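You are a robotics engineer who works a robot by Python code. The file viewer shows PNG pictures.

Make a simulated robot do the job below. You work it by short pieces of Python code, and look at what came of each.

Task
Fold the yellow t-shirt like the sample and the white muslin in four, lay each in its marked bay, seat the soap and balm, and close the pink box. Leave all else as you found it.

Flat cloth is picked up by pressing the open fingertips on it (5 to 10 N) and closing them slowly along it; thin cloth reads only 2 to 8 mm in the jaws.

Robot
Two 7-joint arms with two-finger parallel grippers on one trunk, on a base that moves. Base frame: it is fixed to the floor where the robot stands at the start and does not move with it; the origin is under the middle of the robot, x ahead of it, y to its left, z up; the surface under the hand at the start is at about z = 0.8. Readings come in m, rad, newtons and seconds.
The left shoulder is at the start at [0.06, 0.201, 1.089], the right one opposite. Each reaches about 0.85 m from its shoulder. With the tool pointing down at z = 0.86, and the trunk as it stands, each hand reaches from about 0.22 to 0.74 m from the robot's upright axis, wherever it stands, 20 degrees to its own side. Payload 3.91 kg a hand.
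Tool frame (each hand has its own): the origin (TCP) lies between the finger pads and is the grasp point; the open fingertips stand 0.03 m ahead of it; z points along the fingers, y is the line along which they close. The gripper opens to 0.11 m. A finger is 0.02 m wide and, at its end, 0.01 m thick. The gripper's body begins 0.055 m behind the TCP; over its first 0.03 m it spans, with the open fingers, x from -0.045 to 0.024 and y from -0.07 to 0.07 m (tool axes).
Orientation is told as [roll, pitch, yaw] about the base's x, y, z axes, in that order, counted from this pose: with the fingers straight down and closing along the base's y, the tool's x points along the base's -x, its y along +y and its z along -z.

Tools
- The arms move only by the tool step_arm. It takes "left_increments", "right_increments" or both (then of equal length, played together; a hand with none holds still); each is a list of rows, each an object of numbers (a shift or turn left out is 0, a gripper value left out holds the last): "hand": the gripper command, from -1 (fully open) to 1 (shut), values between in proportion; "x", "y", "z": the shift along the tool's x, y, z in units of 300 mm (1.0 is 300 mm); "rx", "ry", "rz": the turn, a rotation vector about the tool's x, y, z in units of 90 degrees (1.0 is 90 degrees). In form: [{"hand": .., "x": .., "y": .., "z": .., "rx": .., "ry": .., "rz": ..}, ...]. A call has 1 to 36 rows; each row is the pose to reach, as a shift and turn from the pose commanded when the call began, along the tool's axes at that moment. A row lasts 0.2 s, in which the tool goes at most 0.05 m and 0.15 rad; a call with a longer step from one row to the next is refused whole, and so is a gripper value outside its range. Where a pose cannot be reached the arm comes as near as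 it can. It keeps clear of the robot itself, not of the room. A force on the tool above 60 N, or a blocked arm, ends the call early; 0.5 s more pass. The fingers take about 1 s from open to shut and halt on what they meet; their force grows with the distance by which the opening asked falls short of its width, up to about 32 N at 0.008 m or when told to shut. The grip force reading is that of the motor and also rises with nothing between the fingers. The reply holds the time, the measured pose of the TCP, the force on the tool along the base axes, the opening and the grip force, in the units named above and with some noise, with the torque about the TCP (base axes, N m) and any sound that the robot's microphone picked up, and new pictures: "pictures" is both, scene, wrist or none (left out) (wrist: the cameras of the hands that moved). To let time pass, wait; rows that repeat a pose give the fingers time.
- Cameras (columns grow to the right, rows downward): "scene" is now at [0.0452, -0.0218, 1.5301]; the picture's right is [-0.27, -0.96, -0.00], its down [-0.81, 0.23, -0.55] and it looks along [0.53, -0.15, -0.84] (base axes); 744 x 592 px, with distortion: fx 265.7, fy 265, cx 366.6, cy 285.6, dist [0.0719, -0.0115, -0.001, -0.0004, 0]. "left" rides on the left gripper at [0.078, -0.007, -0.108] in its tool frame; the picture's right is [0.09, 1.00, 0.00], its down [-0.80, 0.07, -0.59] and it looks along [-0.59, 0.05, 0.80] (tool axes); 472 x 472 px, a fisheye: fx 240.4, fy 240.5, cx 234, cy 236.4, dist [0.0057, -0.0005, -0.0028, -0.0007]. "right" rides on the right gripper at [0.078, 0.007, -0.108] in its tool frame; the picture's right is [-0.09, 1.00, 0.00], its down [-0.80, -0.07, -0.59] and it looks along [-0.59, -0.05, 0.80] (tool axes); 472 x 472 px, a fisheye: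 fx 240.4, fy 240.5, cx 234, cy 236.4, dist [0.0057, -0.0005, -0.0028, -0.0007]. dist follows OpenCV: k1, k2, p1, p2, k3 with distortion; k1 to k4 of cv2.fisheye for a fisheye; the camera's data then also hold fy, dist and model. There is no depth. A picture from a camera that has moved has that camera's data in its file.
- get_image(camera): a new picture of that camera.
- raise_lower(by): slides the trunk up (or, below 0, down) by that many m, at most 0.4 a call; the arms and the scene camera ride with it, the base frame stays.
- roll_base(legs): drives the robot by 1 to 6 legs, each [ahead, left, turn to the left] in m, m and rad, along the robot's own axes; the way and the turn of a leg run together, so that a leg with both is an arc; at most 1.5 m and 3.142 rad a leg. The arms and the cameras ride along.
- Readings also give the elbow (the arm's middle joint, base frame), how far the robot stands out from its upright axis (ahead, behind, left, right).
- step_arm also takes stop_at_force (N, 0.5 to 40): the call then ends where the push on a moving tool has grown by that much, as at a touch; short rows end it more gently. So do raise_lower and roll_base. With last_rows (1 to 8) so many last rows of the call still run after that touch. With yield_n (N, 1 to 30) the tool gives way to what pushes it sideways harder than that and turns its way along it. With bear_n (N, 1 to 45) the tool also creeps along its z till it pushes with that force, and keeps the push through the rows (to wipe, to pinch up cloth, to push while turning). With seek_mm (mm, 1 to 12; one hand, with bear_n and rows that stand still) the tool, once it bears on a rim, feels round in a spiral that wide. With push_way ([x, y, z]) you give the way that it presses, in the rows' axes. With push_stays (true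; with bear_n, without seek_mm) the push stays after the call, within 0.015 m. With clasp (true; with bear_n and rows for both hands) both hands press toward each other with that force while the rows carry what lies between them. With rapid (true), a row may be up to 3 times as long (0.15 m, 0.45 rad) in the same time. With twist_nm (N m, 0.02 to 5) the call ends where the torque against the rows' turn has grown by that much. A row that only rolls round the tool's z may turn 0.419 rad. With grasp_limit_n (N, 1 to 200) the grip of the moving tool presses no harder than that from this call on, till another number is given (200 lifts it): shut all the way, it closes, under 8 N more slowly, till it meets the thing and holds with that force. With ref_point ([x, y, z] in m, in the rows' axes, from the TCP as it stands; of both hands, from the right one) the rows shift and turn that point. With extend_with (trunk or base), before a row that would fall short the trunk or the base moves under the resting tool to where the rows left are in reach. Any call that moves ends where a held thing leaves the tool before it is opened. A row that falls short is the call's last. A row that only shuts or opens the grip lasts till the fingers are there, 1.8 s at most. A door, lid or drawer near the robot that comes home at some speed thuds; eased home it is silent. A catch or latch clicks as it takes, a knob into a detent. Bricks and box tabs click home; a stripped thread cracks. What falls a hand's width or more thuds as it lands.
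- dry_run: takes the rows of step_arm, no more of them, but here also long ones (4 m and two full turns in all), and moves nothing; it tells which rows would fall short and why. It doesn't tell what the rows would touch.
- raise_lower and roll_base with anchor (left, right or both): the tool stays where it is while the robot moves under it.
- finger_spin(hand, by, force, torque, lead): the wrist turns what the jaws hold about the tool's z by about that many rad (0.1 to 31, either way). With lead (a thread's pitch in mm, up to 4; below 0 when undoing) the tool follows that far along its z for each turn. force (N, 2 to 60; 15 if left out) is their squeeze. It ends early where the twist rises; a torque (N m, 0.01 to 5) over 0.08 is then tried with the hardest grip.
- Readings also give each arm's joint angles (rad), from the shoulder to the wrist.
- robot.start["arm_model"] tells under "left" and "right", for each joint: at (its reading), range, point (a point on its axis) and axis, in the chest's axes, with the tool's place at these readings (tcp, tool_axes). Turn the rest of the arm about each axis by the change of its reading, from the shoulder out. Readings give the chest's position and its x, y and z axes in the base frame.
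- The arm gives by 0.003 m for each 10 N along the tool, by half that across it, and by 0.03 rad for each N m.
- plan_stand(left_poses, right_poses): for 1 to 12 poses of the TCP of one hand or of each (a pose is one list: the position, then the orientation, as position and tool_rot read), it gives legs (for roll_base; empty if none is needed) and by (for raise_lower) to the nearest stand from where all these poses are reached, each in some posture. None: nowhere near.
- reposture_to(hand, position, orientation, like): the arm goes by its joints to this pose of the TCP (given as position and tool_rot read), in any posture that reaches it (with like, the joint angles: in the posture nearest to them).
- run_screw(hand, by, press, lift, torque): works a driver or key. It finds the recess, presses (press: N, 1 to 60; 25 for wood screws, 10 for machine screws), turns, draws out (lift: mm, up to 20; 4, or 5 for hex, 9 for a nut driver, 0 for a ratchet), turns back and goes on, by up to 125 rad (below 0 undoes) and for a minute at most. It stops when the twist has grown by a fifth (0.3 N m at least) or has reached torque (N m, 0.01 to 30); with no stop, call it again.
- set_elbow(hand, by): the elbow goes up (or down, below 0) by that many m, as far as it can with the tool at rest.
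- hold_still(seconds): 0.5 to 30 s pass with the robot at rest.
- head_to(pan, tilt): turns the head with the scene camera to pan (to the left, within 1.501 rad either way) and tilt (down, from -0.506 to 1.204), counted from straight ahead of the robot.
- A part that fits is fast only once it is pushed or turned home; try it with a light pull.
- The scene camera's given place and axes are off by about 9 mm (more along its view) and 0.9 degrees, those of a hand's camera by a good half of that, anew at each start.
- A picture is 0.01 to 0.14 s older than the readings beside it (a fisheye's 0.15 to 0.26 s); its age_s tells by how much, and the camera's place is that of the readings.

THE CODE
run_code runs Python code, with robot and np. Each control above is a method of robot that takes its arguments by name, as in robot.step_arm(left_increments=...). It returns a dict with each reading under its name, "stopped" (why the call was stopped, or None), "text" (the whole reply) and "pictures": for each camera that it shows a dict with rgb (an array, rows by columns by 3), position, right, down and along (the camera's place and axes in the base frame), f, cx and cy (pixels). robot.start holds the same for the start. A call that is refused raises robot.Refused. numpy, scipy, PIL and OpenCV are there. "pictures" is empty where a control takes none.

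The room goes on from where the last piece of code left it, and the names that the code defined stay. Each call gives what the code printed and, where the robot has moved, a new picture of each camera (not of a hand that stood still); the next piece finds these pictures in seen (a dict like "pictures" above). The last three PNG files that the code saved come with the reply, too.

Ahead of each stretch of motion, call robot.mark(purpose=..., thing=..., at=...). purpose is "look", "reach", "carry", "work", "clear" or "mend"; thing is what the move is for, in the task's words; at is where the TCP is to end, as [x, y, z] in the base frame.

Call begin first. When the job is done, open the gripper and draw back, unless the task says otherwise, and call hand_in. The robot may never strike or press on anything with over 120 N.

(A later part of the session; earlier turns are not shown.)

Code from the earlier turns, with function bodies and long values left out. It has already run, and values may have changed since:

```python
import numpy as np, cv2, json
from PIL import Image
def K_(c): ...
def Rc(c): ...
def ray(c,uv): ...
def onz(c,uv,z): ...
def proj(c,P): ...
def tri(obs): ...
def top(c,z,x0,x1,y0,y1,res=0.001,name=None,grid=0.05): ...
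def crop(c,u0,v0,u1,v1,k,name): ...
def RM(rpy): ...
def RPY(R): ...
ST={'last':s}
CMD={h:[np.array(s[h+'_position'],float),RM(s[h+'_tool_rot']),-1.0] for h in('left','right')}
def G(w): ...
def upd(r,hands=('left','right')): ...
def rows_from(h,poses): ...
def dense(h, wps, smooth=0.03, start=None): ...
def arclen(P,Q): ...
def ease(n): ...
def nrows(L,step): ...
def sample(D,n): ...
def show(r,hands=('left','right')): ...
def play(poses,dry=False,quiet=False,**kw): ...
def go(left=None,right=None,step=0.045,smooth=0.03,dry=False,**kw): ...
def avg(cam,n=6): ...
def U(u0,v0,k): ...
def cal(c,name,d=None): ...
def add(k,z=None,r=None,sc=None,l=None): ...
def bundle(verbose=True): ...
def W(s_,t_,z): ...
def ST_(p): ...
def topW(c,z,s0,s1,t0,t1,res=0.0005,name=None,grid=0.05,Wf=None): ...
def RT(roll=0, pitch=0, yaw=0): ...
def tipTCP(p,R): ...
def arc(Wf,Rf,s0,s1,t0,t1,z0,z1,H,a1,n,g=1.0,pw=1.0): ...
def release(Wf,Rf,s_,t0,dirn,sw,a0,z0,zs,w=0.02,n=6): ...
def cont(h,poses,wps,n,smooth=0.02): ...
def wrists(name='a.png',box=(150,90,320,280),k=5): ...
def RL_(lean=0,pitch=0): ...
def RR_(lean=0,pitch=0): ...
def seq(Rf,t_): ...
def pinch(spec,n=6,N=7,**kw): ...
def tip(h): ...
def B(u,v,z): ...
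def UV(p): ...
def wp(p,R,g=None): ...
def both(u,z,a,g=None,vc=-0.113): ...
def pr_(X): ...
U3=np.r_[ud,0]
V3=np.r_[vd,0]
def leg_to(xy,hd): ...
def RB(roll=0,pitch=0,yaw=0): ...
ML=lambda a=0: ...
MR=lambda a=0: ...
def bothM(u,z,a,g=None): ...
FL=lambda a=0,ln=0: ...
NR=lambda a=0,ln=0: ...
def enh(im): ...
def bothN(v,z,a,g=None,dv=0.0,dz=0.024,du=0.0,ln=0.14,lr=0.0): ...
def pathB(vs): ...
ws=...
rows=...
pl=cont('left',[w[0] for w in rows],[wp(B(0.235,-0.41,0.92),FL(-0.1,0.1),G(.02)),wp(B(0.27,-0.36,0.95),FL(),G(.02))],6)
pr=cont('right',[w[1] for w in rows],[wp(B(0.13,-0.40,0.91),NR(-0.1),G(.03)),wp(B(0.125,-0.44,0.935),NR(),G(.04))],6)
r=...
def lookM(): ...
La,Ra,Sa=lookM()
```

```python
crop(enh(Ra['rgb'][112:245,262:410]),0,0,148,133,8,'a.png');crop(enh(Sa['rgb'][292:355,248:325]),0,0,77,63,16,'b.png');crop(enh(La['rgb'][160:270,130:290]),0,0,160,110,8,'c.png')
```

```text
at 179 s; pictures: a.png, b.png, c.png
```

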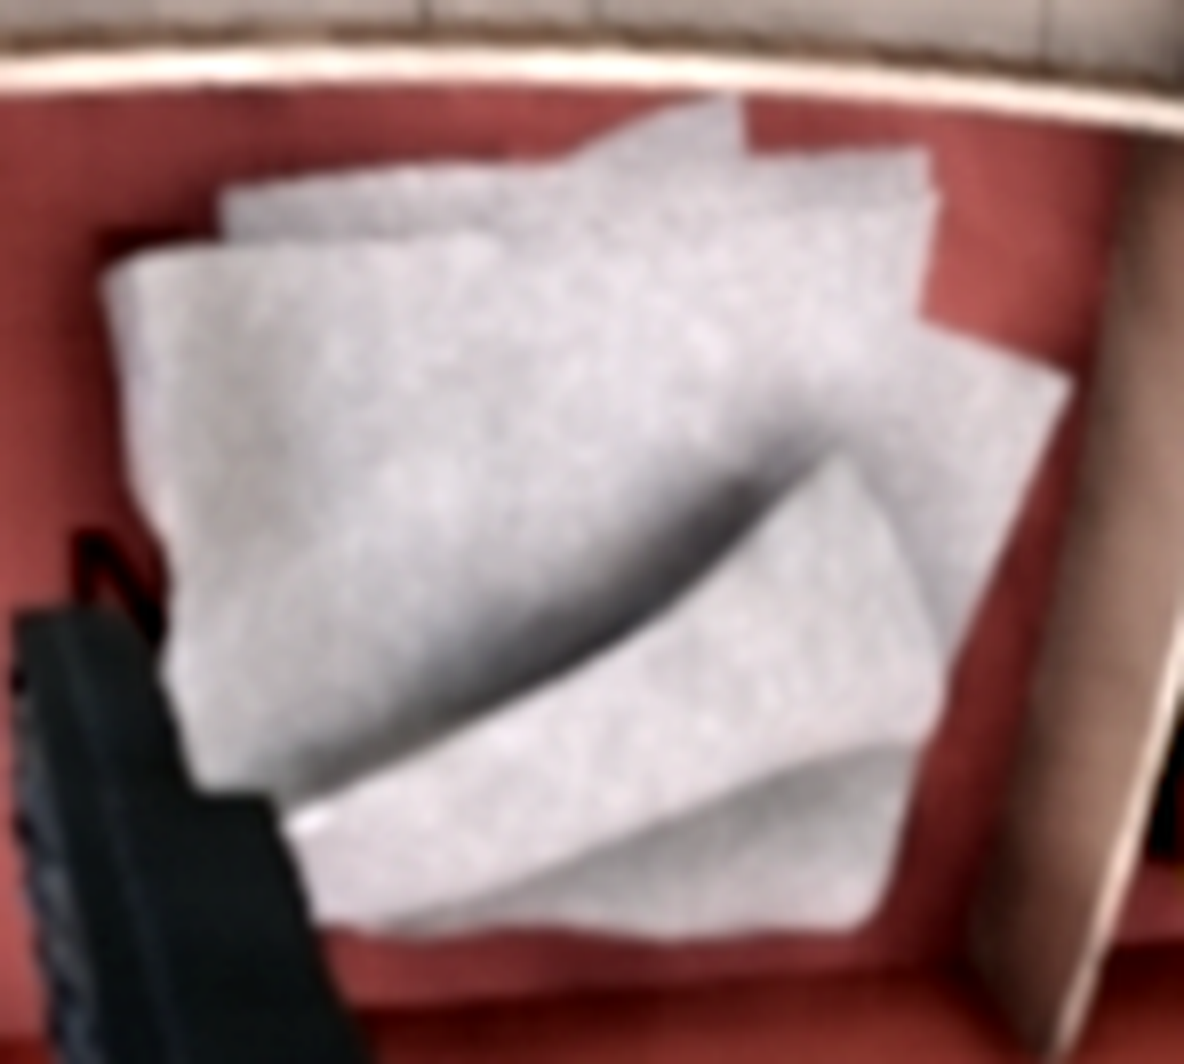

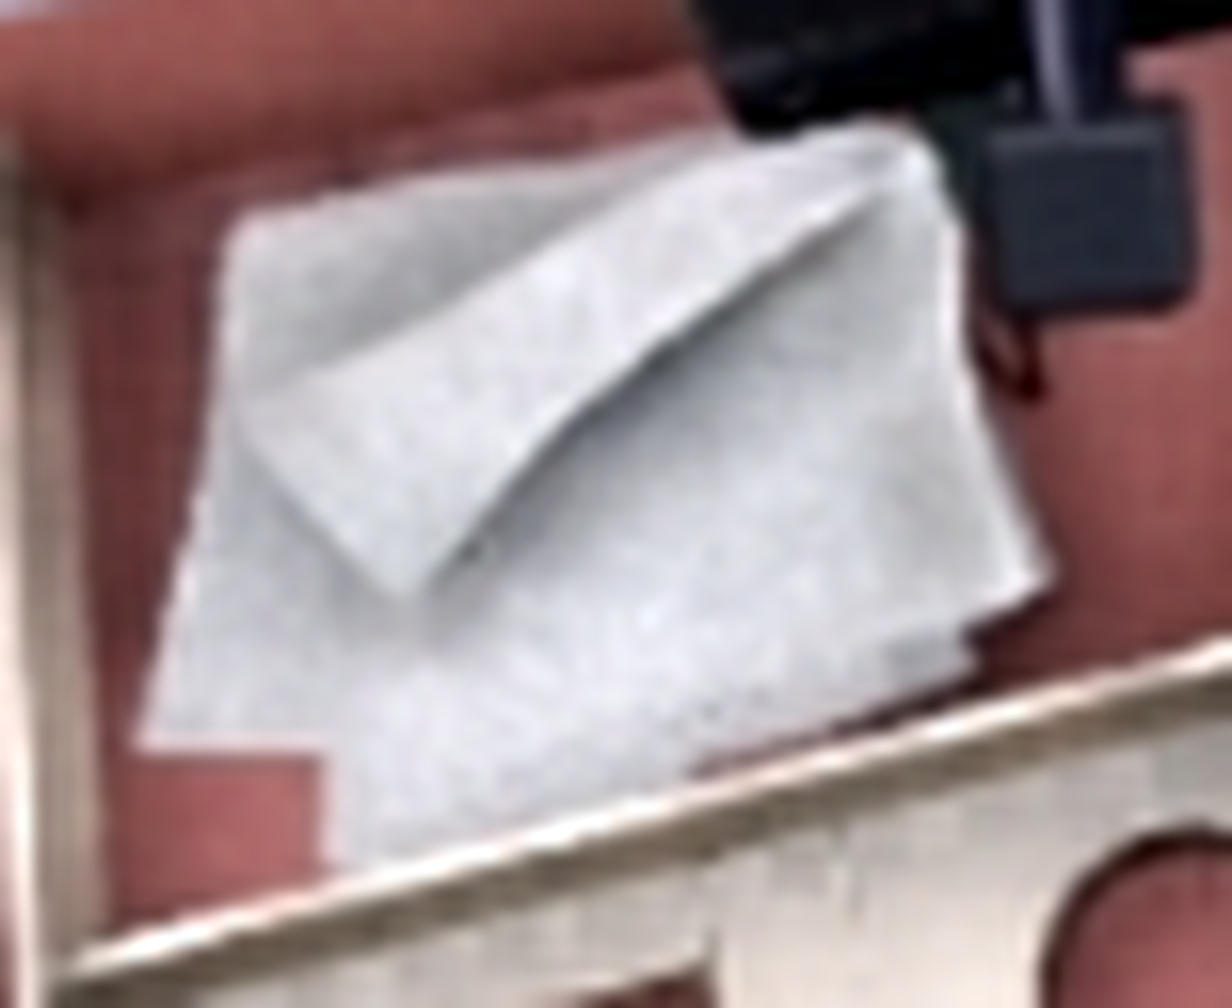

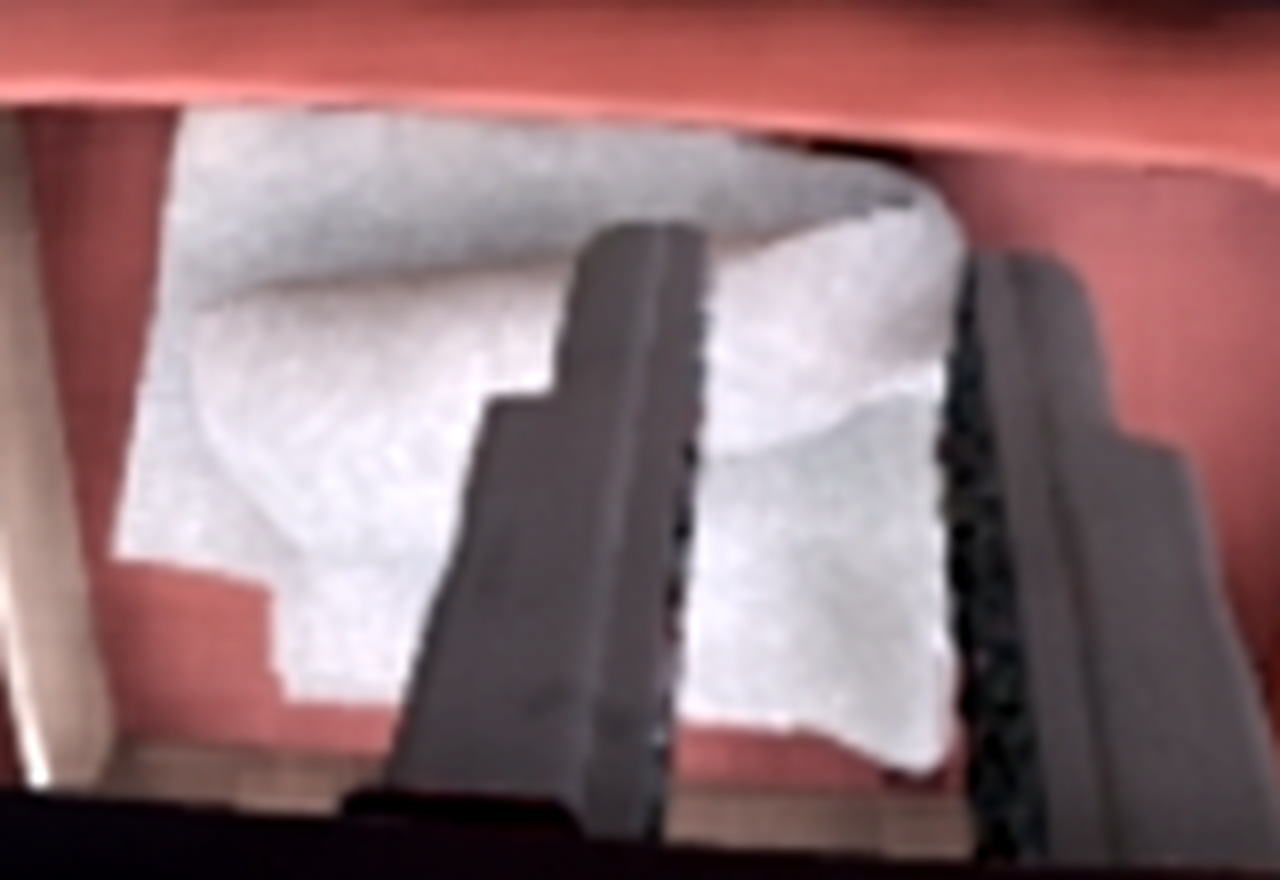

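```python
Rp=ML(-0.06);yd=Rp[:,1]*np.sign(Rp[:,1]@U3)
def anch(w,z,wg=None): return wp(B(0.122,-0.297,z)+yd*w/2,Rp,G(w if wg is None else wg))
wl=[wp(B(0.235,-0.28,0.94),RB(0,0,-2.3),G(.013)),wp(B(0.135,-0.295,0.90),Rp),anch(0.013,0.815)]
r=go(left=wl,dry=True)
robot.mark(purpose='mend',thing='white muslin',at=list(anch(0.1,0.805)[0]))
r=go(left=wl,quiet=True)
r=play({'left':[anch(0.013,z) for z in(0.810,0.807,0.807,0.807)]},bear_n=3)
z0=tip('left')[2];print(z0,UV(tip('left')))
wsq=np.linspace(0.013,0.102,11)
r=play({'left':[anch(0.5*(wsq[i]+wsq[i-1]),z0,wsq[i]) for i in range(1,11)]+[anch(0.102,z0)]*2},bear_n=3)
La,Ra,Sa=lookM();crop(enh(La['rgb'][100:290,80:400]),0,0,320,190,4,'b.png');crop(enh(Ra['rgb'][112:255,262:420]),0,0,158,143,6,'c.png')
```

```text
every row is in reach
t 183.4 stopped: None
  left p [0.3482, -0.4334, 0.8373] rot [0.061, 0.004, -1.679] F [0.4, 1.1, 3.9] w 0.0125 gf 0.0 elb [0.29, -0.199, 1.241]
0.8073560372481444 [ 0.1284 -0.2967]
t 185.9 stopped: None
  left p [0.3921, -0.438, 0.8395] rot [0.054, -0.005, -1.679] F [-0.6, -0.1, 1.8] w 0.1016 gf 1.0 elb [0.297, -0.201, 1.23]
at 186 s; pictures: scene, left, a.png, b.png, c.png
```

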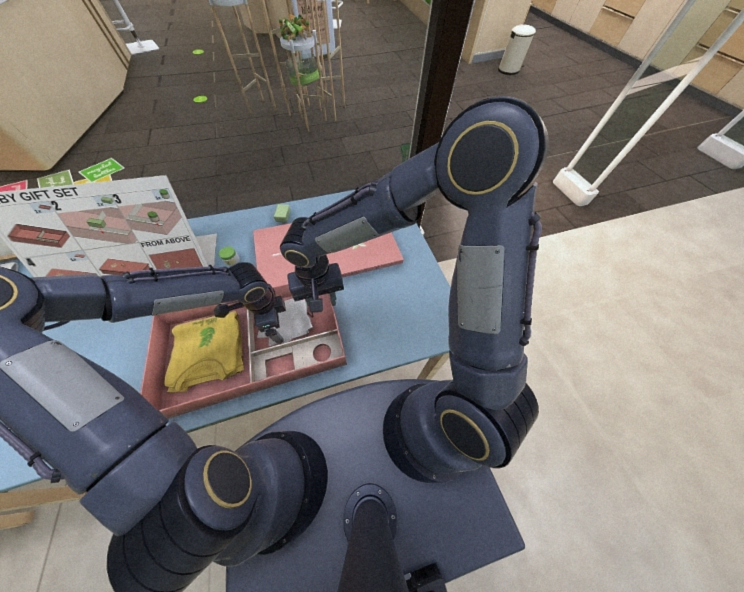

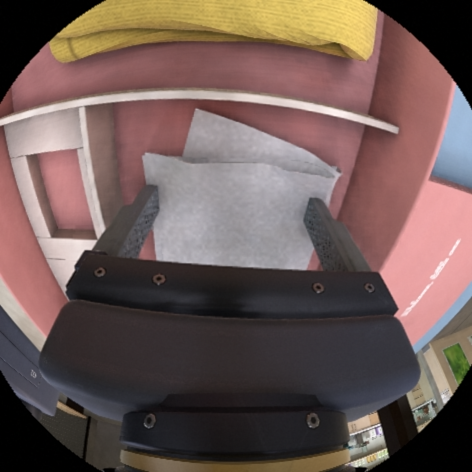

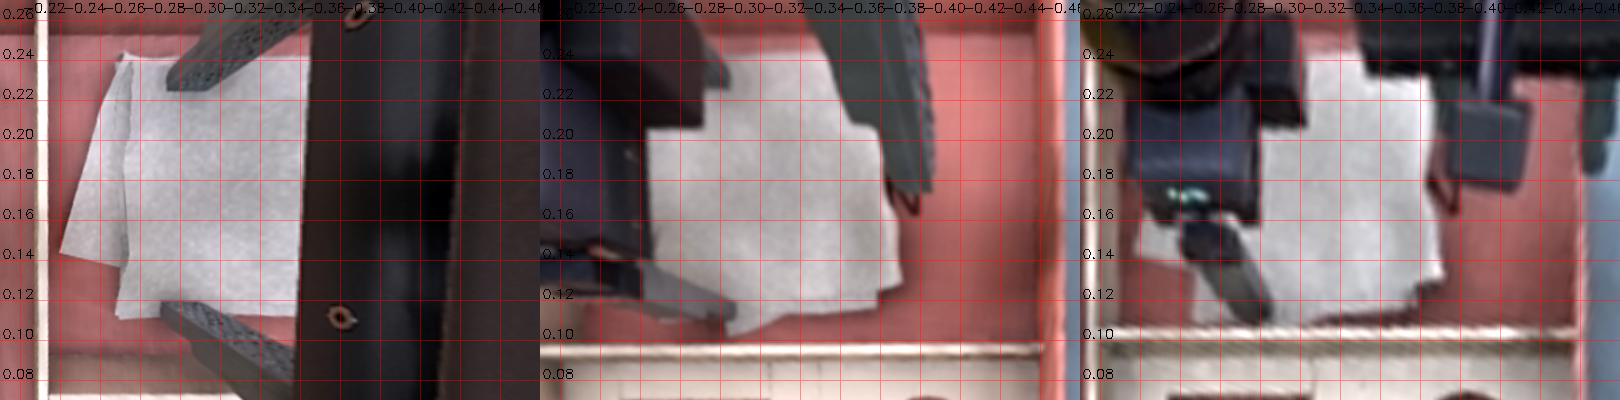

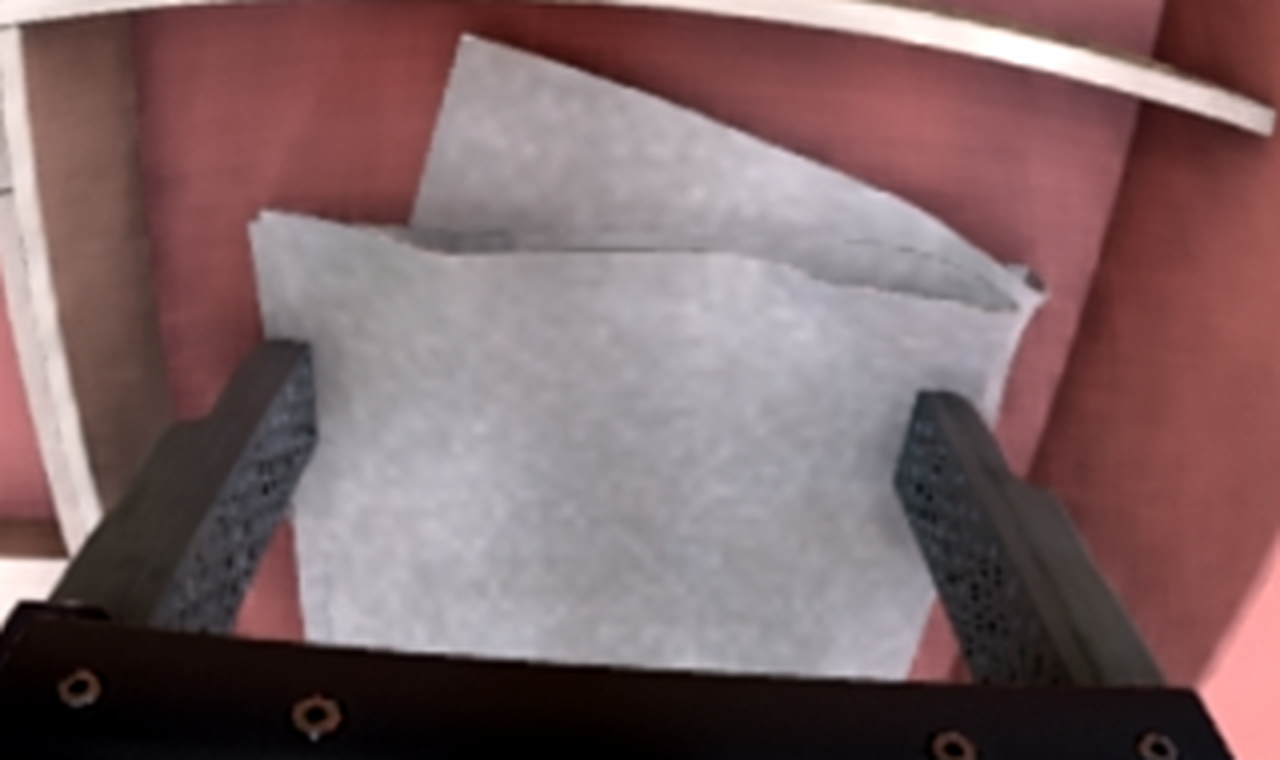

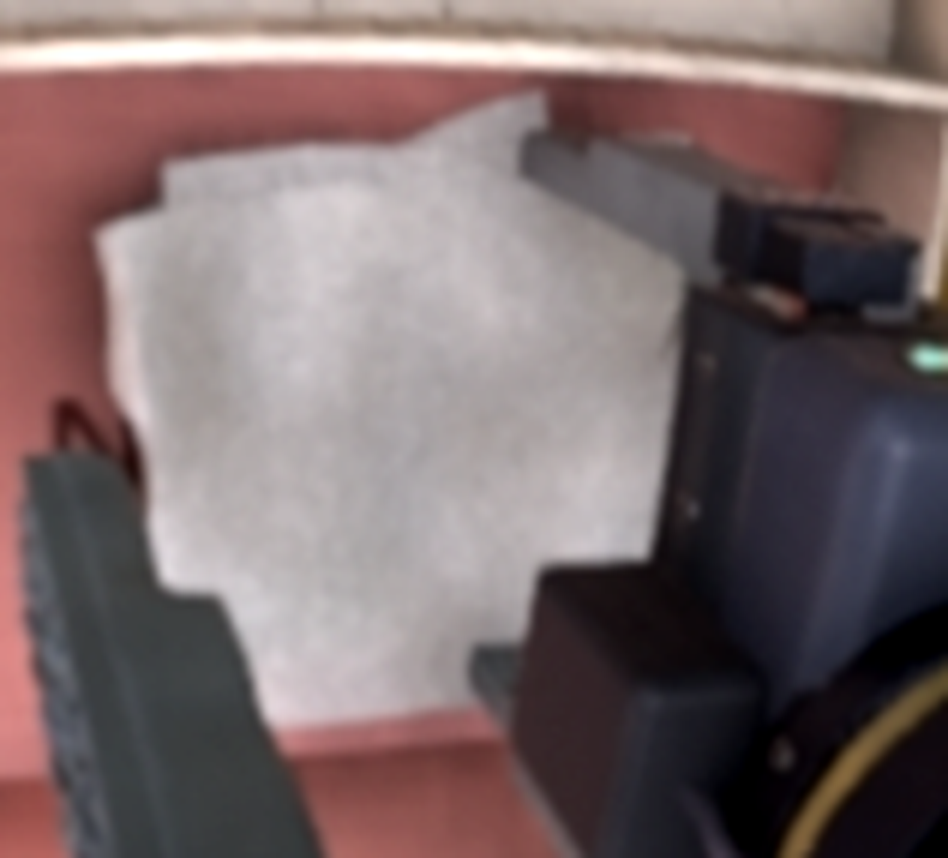

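```python
La,Ra,Sa=lookM()
```

```text
at 186 s; pictures: a.png
```

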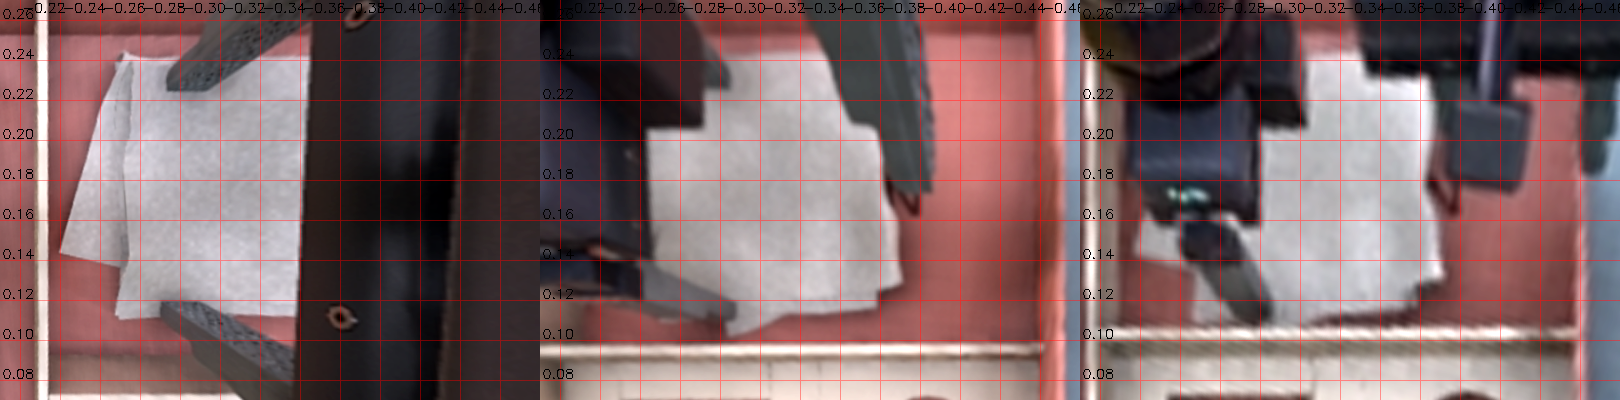

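```python
Image.fromarray(np.hstack([cv2.resize(enh(La['rgb']),None,fx=2,fy=2,interpolation=cv2.INTER_CUBIC),cv2.resize(enh(Ra['rgb']),None,fx=2,fy=2,interpolation=cv2.INTER_CUBIC)])).save('a.png')
Image.fromarray(cv2.resize(Sa['rgb'],None,fx=2,fy=2,interpolation=cv2.INTER_CUBIC)).save('b.png')
print(CMD)
```

```text
{'left': [array([ 0.3921, -0.438 ,  0.8395]), array([[ 0.108 ,  0.9927,  0.0531],
       [ 0.9941, -0.1076, -0.0108],
       [-0.005 ,  0.054 , -0.9985]]), -0.8545454545454545], 'right': [array([ 0.3312, -0.5756,  0.965 ]), array([[-0.9942,  0.1075, -0.    ],
       [ 0.1075,  0.9942, -0.    ],
       [ 0.    ,  0.    , -1.    ]]), 0.2727272727272727]}
at 186 s; pictures: a.png, b.png
```

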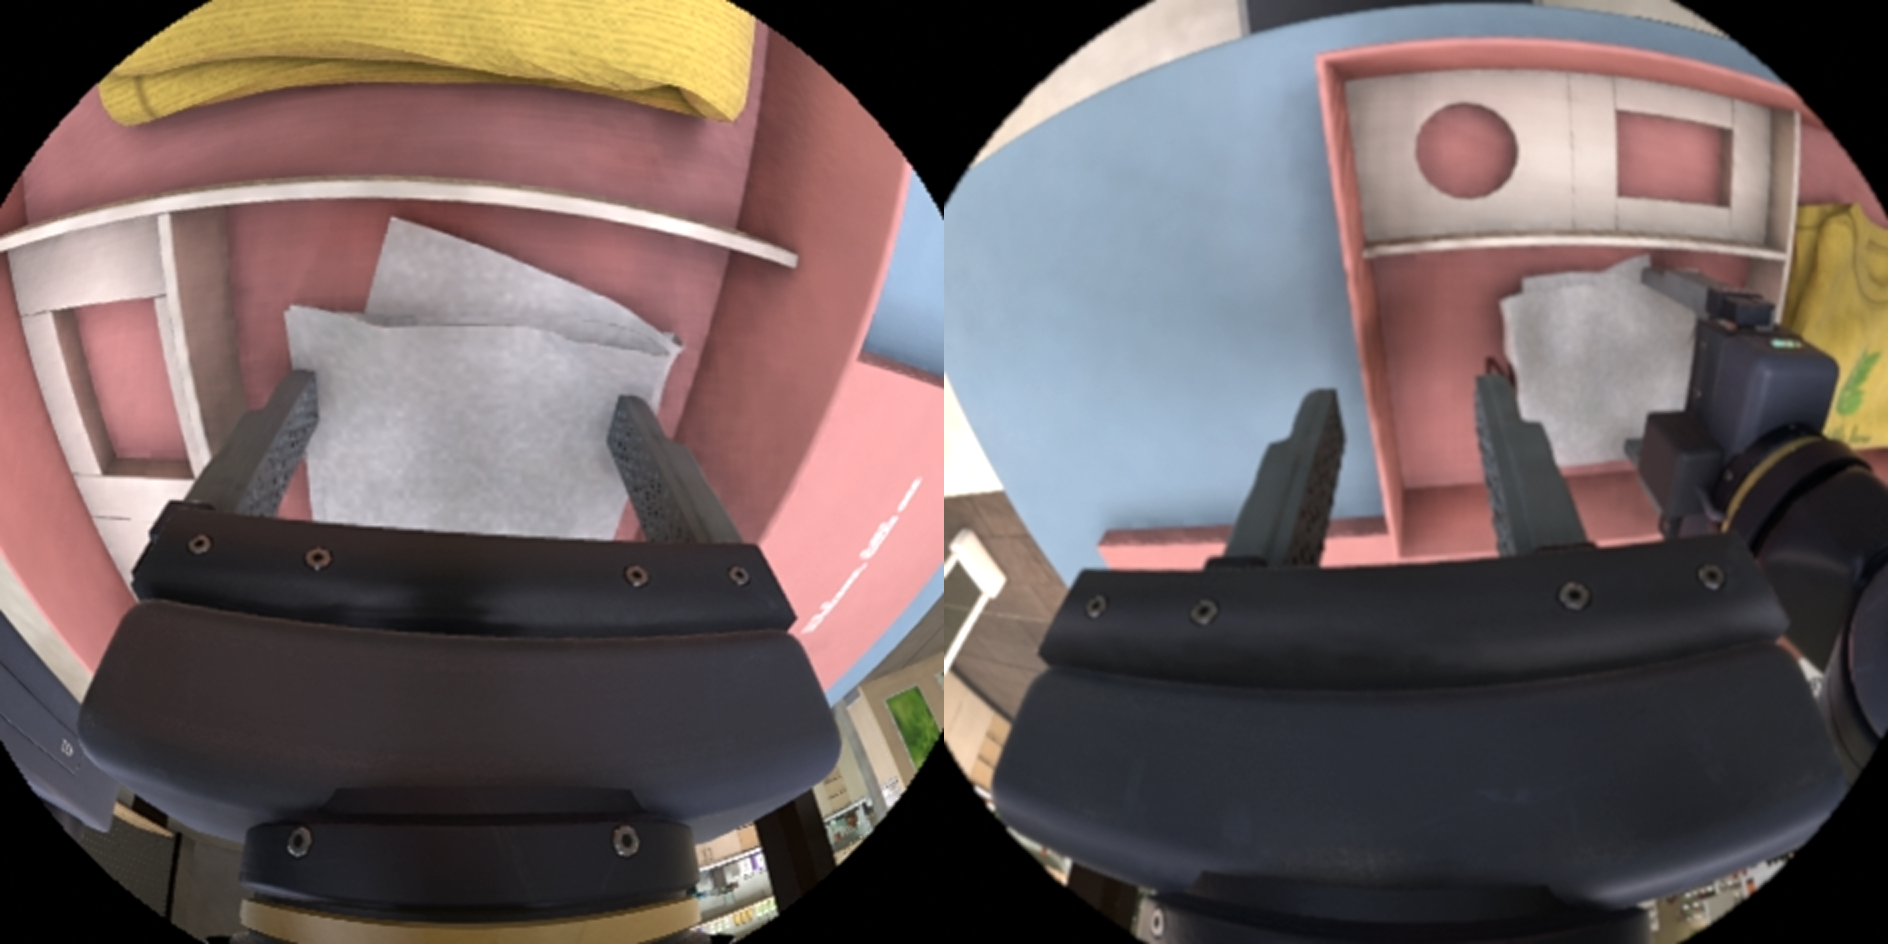

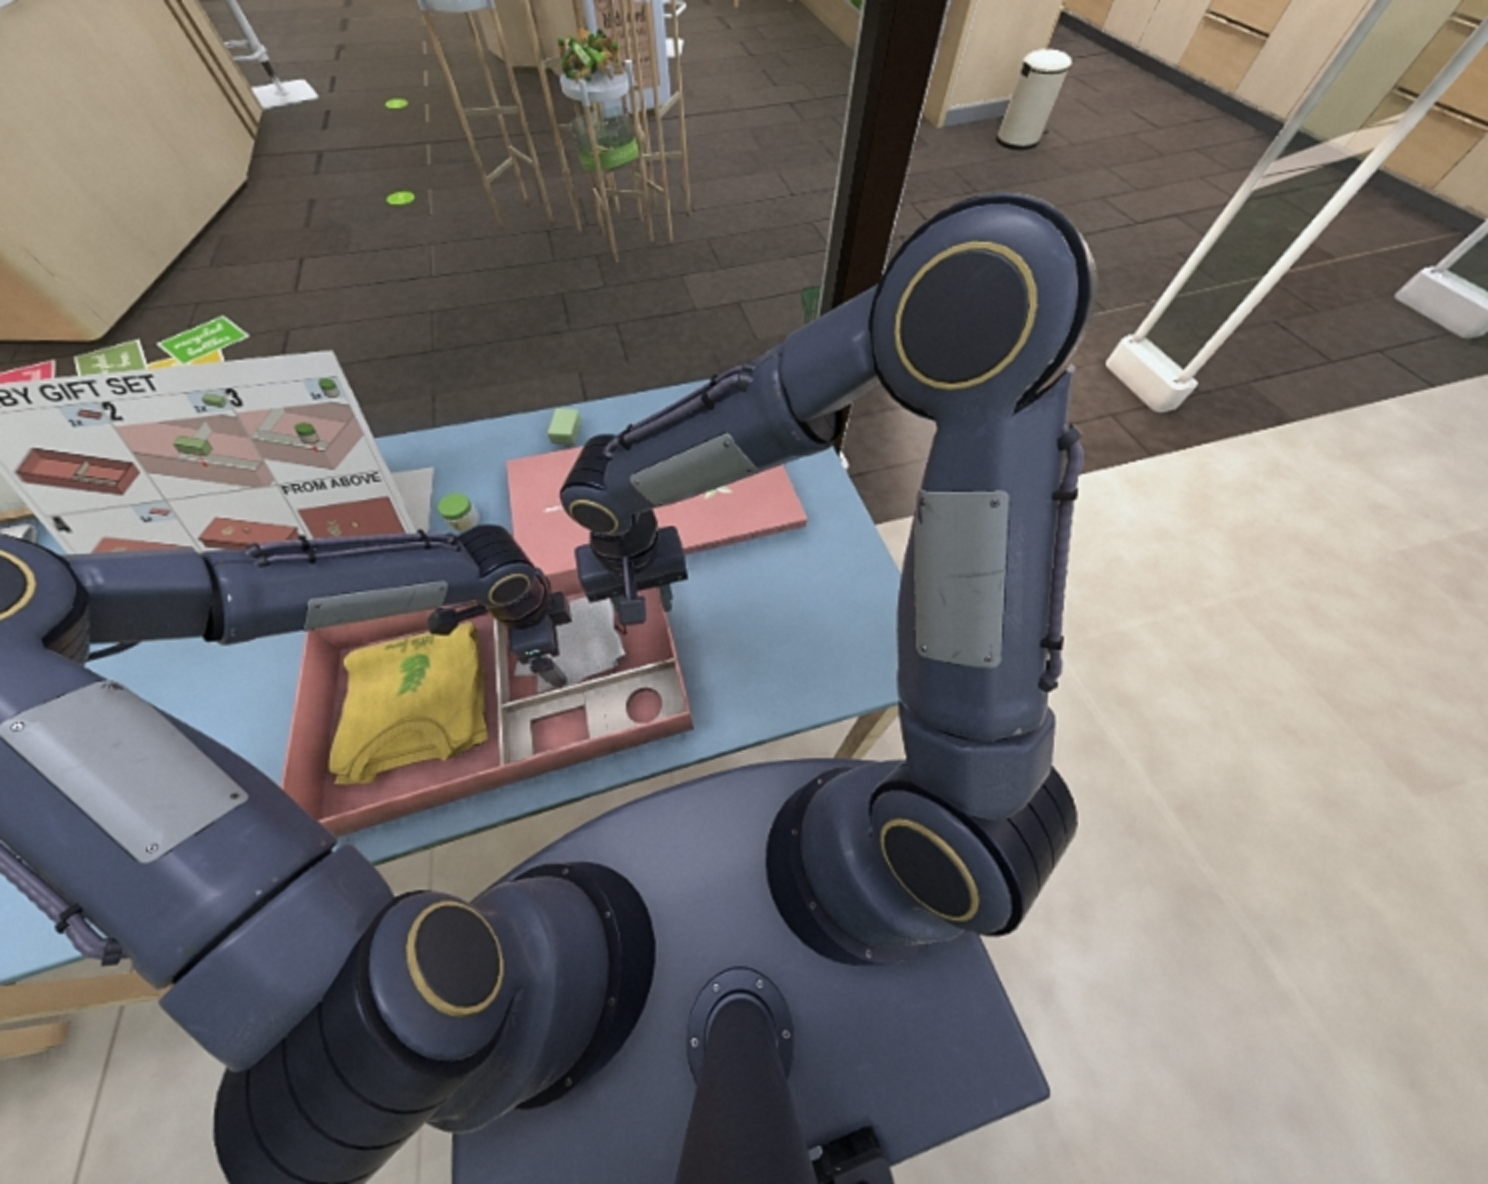

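```python
def farTip(p,R,w):
    # TCP pose so that the outer end edge of the +y finger lies at p
    return np.array(p)-R[:,2]*0.03-R[:,1]*(w/2+0.01)
Ra_=ML(0.18);w=0.06
print(Ra_.round(3),U3)
p0=CMD['left'][0].copy()
tgt=farTip(B(0.108,-0.309,0.835),Ra_,w)
robot.mark(purpose='reach',thing='white muslin (bottom corner)',at=[float(x) for x in farTip(B(0.108,-0.309,0.805),Ra_,w)])
W_=[(p0+[0,0,0.025],CMD['left'][1],None),(p0+[0,0,0.055]-U3*0.02,ML(0.04),G(0.09)),(farTip(B(0.112,-0.309,0.853),Ra_,w),Ra_,G(w)),(tgt,Ra_,G(w))]
go(left=W_,dry=True,smooth=0.015)
```

```text
[[ 0.107  0.978 -0.178]
 [ 0.994 -0.106  0.019]
 [ 0.    -0.179 -0.984]] [ 0.9942 -0.1075  0.    ]
every row is in reach
at 186 s; pictures: scene
```

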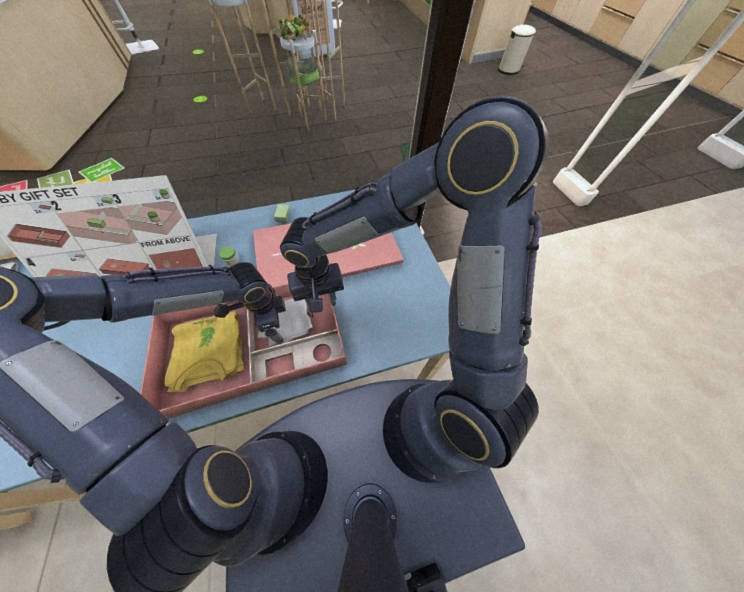

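```python
r=go(left=W_,smooth=0.015)
La,Ra,Sa=lookM()
ims=[enh(topW(cal(c_,n_),0.806,0.08,0.17,-0.40,-0.23,0.0002,grid=0.01,Wf=B)) for c_,n_ in((La,'left'),(Ra,'right'))]
Image.fromarray(np.hstack(ims)).save('b.png')
```

```text
t 187.3 stopped: None
  left p [0.2945, -0.4403, 0.871] rot [-0.174, 0.009, -1.679] F [0.5, 0.0, 0.3] w 0.0603 gf 0.0 elb [0.282, -0.197, 1.254]
at 187 s; pictures: scene, left, a.png, b.png
```

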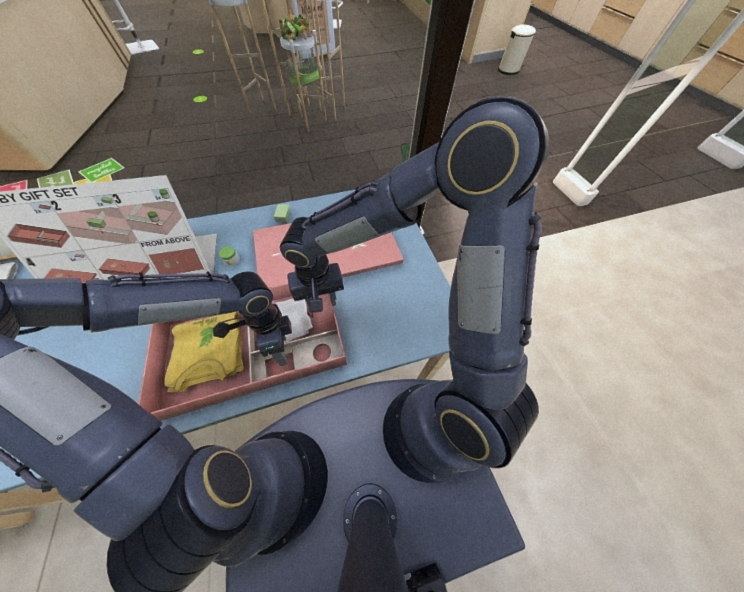

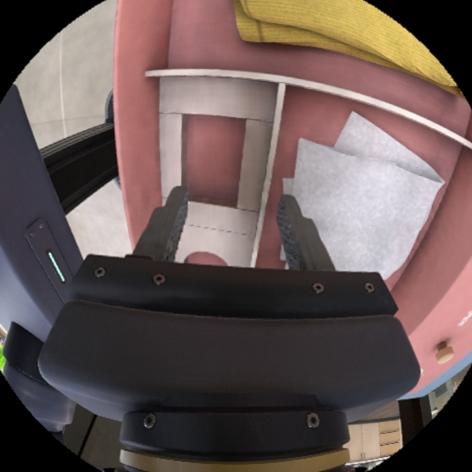

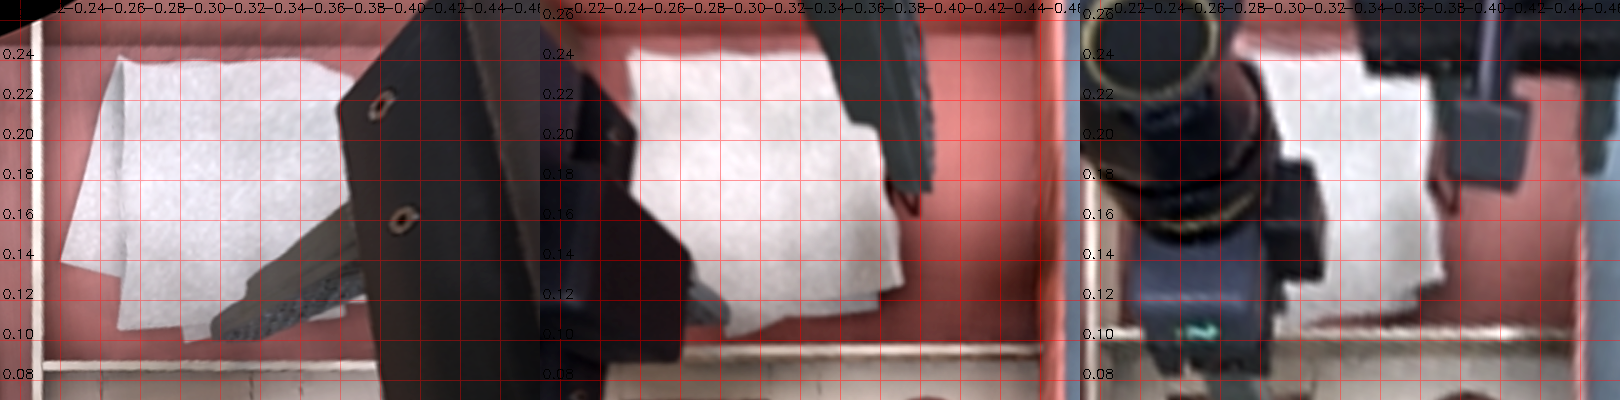

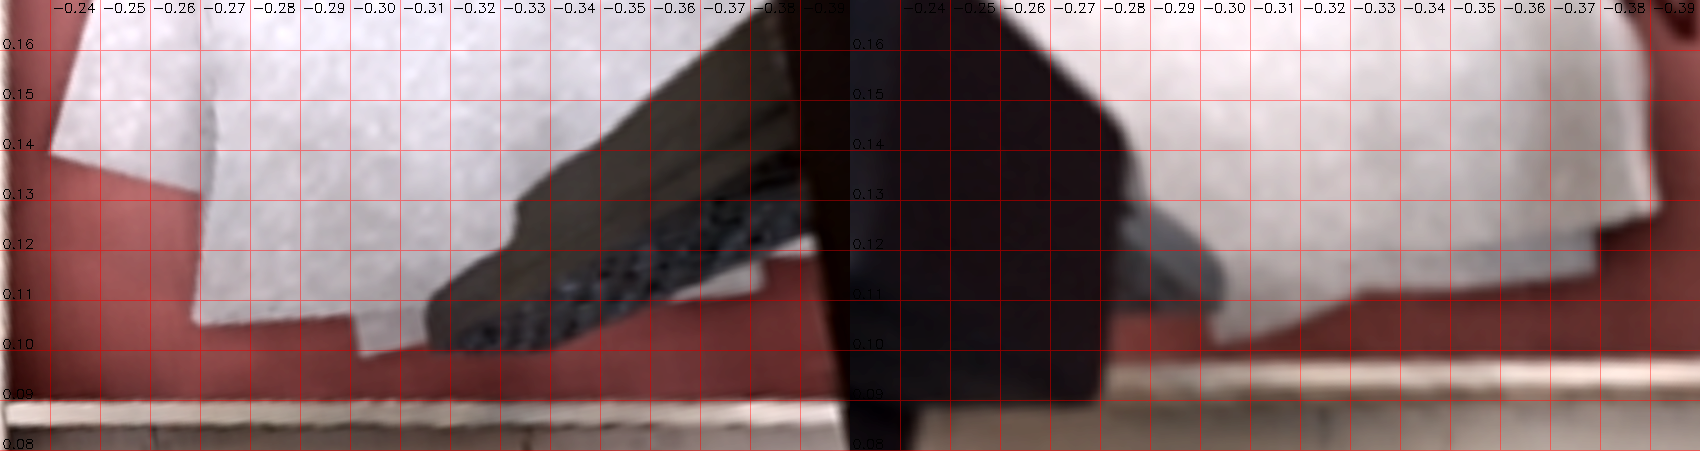

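```python
robot.mark(purpose='work',thing='white muslin (draw bottom corner into line)',at=[float(x) for x in farTip(B(0.105,-0.277,0.805),Ra_,w)])
r=go(left=[(farTip(B(0.1045,-0.309,0.822),Ra_,w),Ra_,None),(farTip(B(0.1045,-0.309,0.801),Ra_,w),Ra_,None)],step=0.012,smooth=0.006,stop_at_force=2.5)
p,R,g=CMD['left'];print(pr_(p+R[:,2]*0.03+R[:,1]*0.04))
if r['stopped']:
    r=play({'left':[(p,R,g)]+[(p+V3*0.018*t,R,g) for t in ease(5)[0]]},bear_n=4)
    p,R,g=CMD['left'];print(pr_(p+R[:,2]*0.03+R[:,1]*0.04))
La,Ra,Sa=lookM()
ims=[enh(topW(cal(c_,n_),0.806,0.08,0.17,-0.40,-0.23,0.0002,grid=0.01,Wf=B)) for c_,n_ in((La,'left'),(Ra,'right'))]
Image.fromarray(np.hstack(ims)).save('b.png')
```

```text
t 189.4 stopped: stopped in row 3 (left hand): the force on the tool changed by as much as was asked; the commanded pose now lies on the row's line, as far along as the tool got
  left p [0.2912, -0.4401, 0.8416] rot [-0.171, 0.007, -1.679] F [0.5, -0.2, 1.8] w 0.0603 gf 0.0 elb [0.295, -0.204, 1.237]
[ 0.105 -0.309  0.805]
t 191.1 stopped: None
  left p [0.2933, -0.4229, 0.8415] rot [-0.169, 0.005, -1.679] F [0.5, -1.4, 3.9] w 0.0603 gf 0.0 elb [0.286, -0.191, 1.241]
[ 0.105 -0.292  0.805]
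at 191 s; pictures: scene, left, a.png, b.png
```

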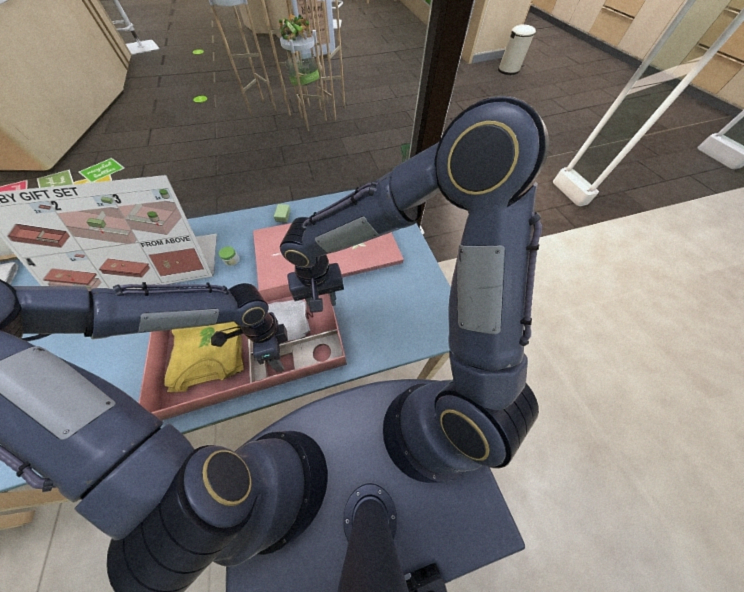

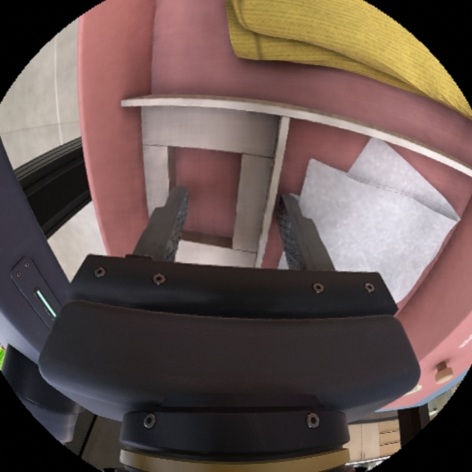

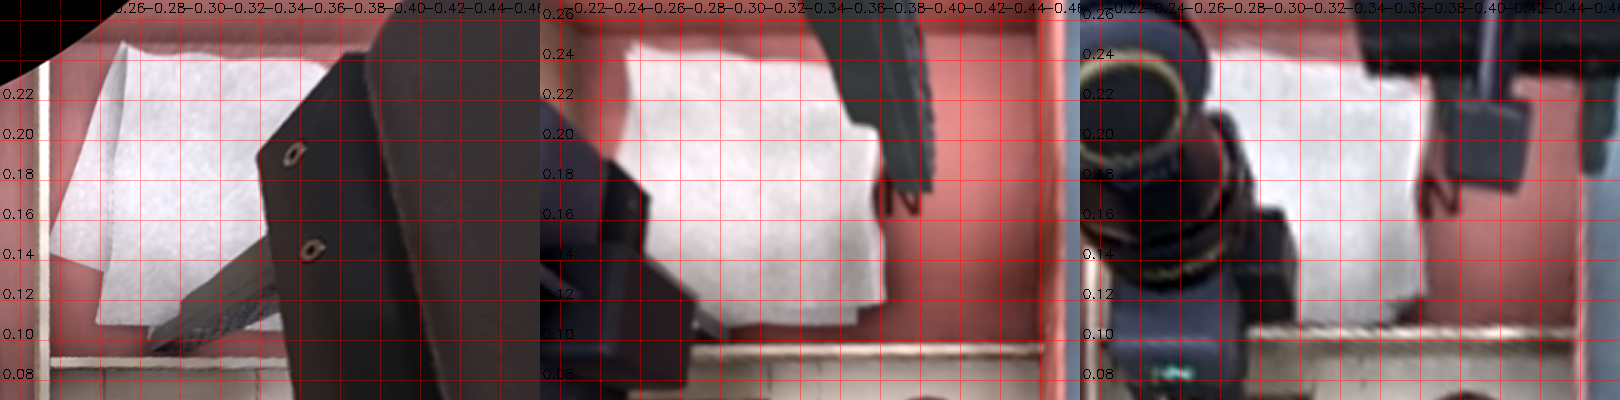

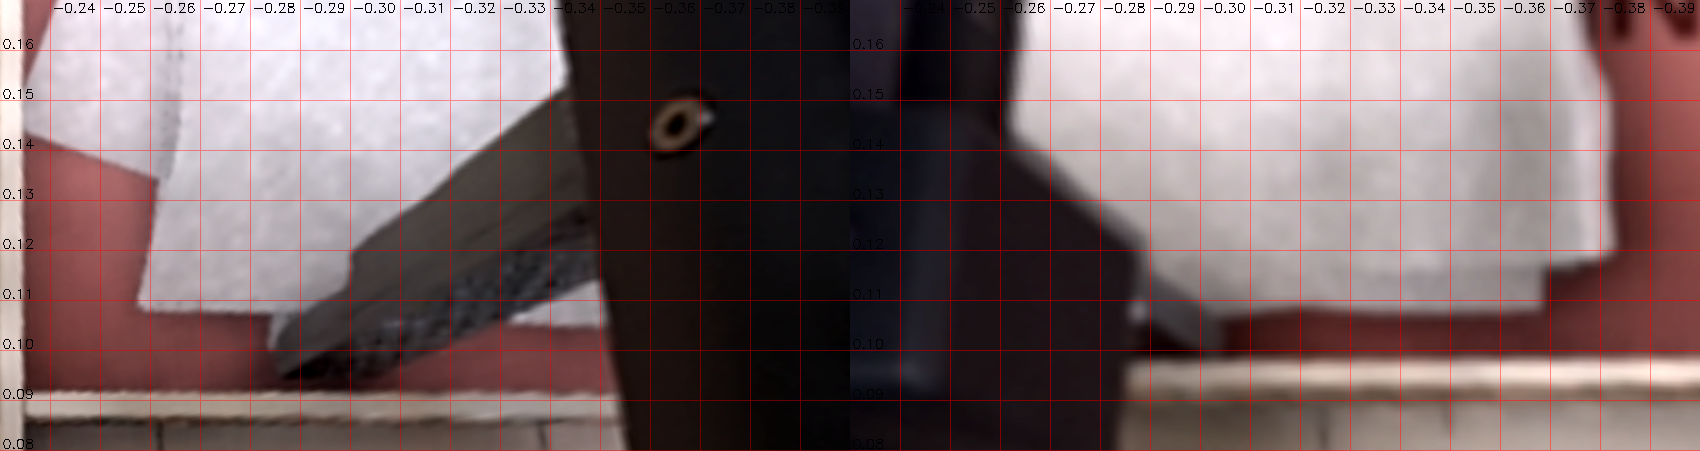

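```python
Rr=RB(0.42,0,np.pi/2);wr=0.088
W_=[wp(B(0.165,-0.40,0.90),RB(0.3,0,1.15),G(0.07)),wp(B(0.178,-0.36,0.85),Rr,G(wr)),wp(B(0.178,-0.352,0.822),Rr,G(wr))]
r=go(right=W_,dry=True,smooth=0.02)
print(ST['last']['right_joints'] if 'right_joints' in ST['last'] else [k for k in ST['last']])
print({k:v['range'] if isinstance(v,dict) and 'range' in v else None for k,v in robot.start['arm_model']['right'].items()} if isinstance(robot.start['arm_model']['right'],dict) else robot.start['arm_model']['right'])
```

```text
every row is in reach
['stopped', 'text', 'time_s', 'left_position', 'left_tool_rot', 'left_ft_force', 'left_ft_torque', 'left_gripper_width', 'left_gripper_force', 'left_joint angles', 'left_elbow', 'right_position', 'right_tool_rot', 'right_ft_force', 'right_ft_torque', 'right_gripper_width', 'right_gripper_force', 'right_joint angles', 'right_elbow', "left joints allow a turn about the tool's z of", 'trunk travel left (down, up)', 'robot x, y, heading', 'stands out', 'chest position', 'chest axes', 'head pan, tilt', 'pictures']
{'at': None, 'range': None, 'point': None, 'axis': None, 'slides': None, 'tcp': None, 'tool_axes': None}
at 191 s; pictures: scene
```

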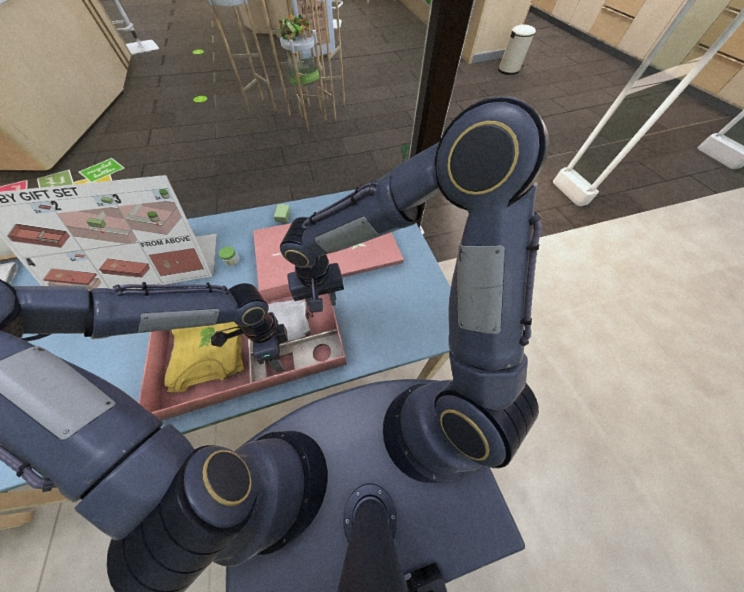

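```python
Rr=RB(0.37,0,np.pi/2);wr=0.085
W_=[wp(B(0.162,-0.40,0.90),RB(0.27,0,1.15),G(0.07)),wp(B(0.174,-0.36,0.85),Rr,G(wr)),wp(B(0.174,-0.35,0.818),Rr,G(wr))]
r=go(right=W_,dry=True,smooth=0.02)
if 'every row' in r['text']:
    robot.mark(purpose='reach',thing='white muslin (folded side)',at=[float(x) for x in tipTCP(B(0.174,-0.35,0.809),Rr)])
    r=go(right=W_,smooth=0.02)
    r=go(right=[wp(B(0.174,-0.35,0.803),Rr)],step=0.01,stop_at_force=2.5)
    print(pr_(tip('right')),r['left_ft_force'])
    if r['stopped']:
        p,R,g=CMD['right']
        robot.mark(purpose='work',thing='white muslin (slide stack into line with pinned corner)',at=[float(x) for x in p-V3*0.03])
        r=play({'right':[(p-V3*0.015*t,R,g) for t in ease(4)[0]]},bear_n=3.5)
        print(pr_(tip('right')),r['left_ft_force'])
La,Ra,Sa=lookM()
ims=[enh(topW(cal(c_,n_),0.806,0.08,0.17,-0.42,-0.23,0.0002,grid=0.01,Wf=B)) for c_,n_ in((La,'left'),(Ra,'right'))]
Image.fromarray(np.hstack(ims)).save('b.png')
```

```text
every row is in reach
t 195.0 stopped: None
  right p [0.3867, -0.501, 0.8424] rot [0.007, -0.373, 1.464] F [0.1, -0.1, 0.2] w 0.0829 gf 0.0 elb [0.288, -0.81, 1.216]
t 196.0 stopped: stopped in row 2 (right hand): the force on the tool changed by as much as was asked; the commanded pose now lies on the row's line, as far along as the tool got
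  right p [0.3875, -0.5015, 0.8391] rot [-0.003, -0.372, 1.471] F [-0.7, 0.4, 1.9] w 0.0848 gf 0.0 elb [0.289, -0.809, 1.215]
[ 0.173 -0.349  0.811] [0.4, -0.5, 1.2]
t 197.3 stopped: None
  right p [0.3866, -0.513, 0.8382] rot [-0.007, -0.379, 1.464] F [0.2, 2.6, 7.5] w 0.0848 gf 0.1 elb [0.286, -0.818, 1.218]
[ 0.174 -0.361  0.81 ] [0.0, -0.1, 1.3]
at 197 s; pictures: scene, right, a.png, b.png
```

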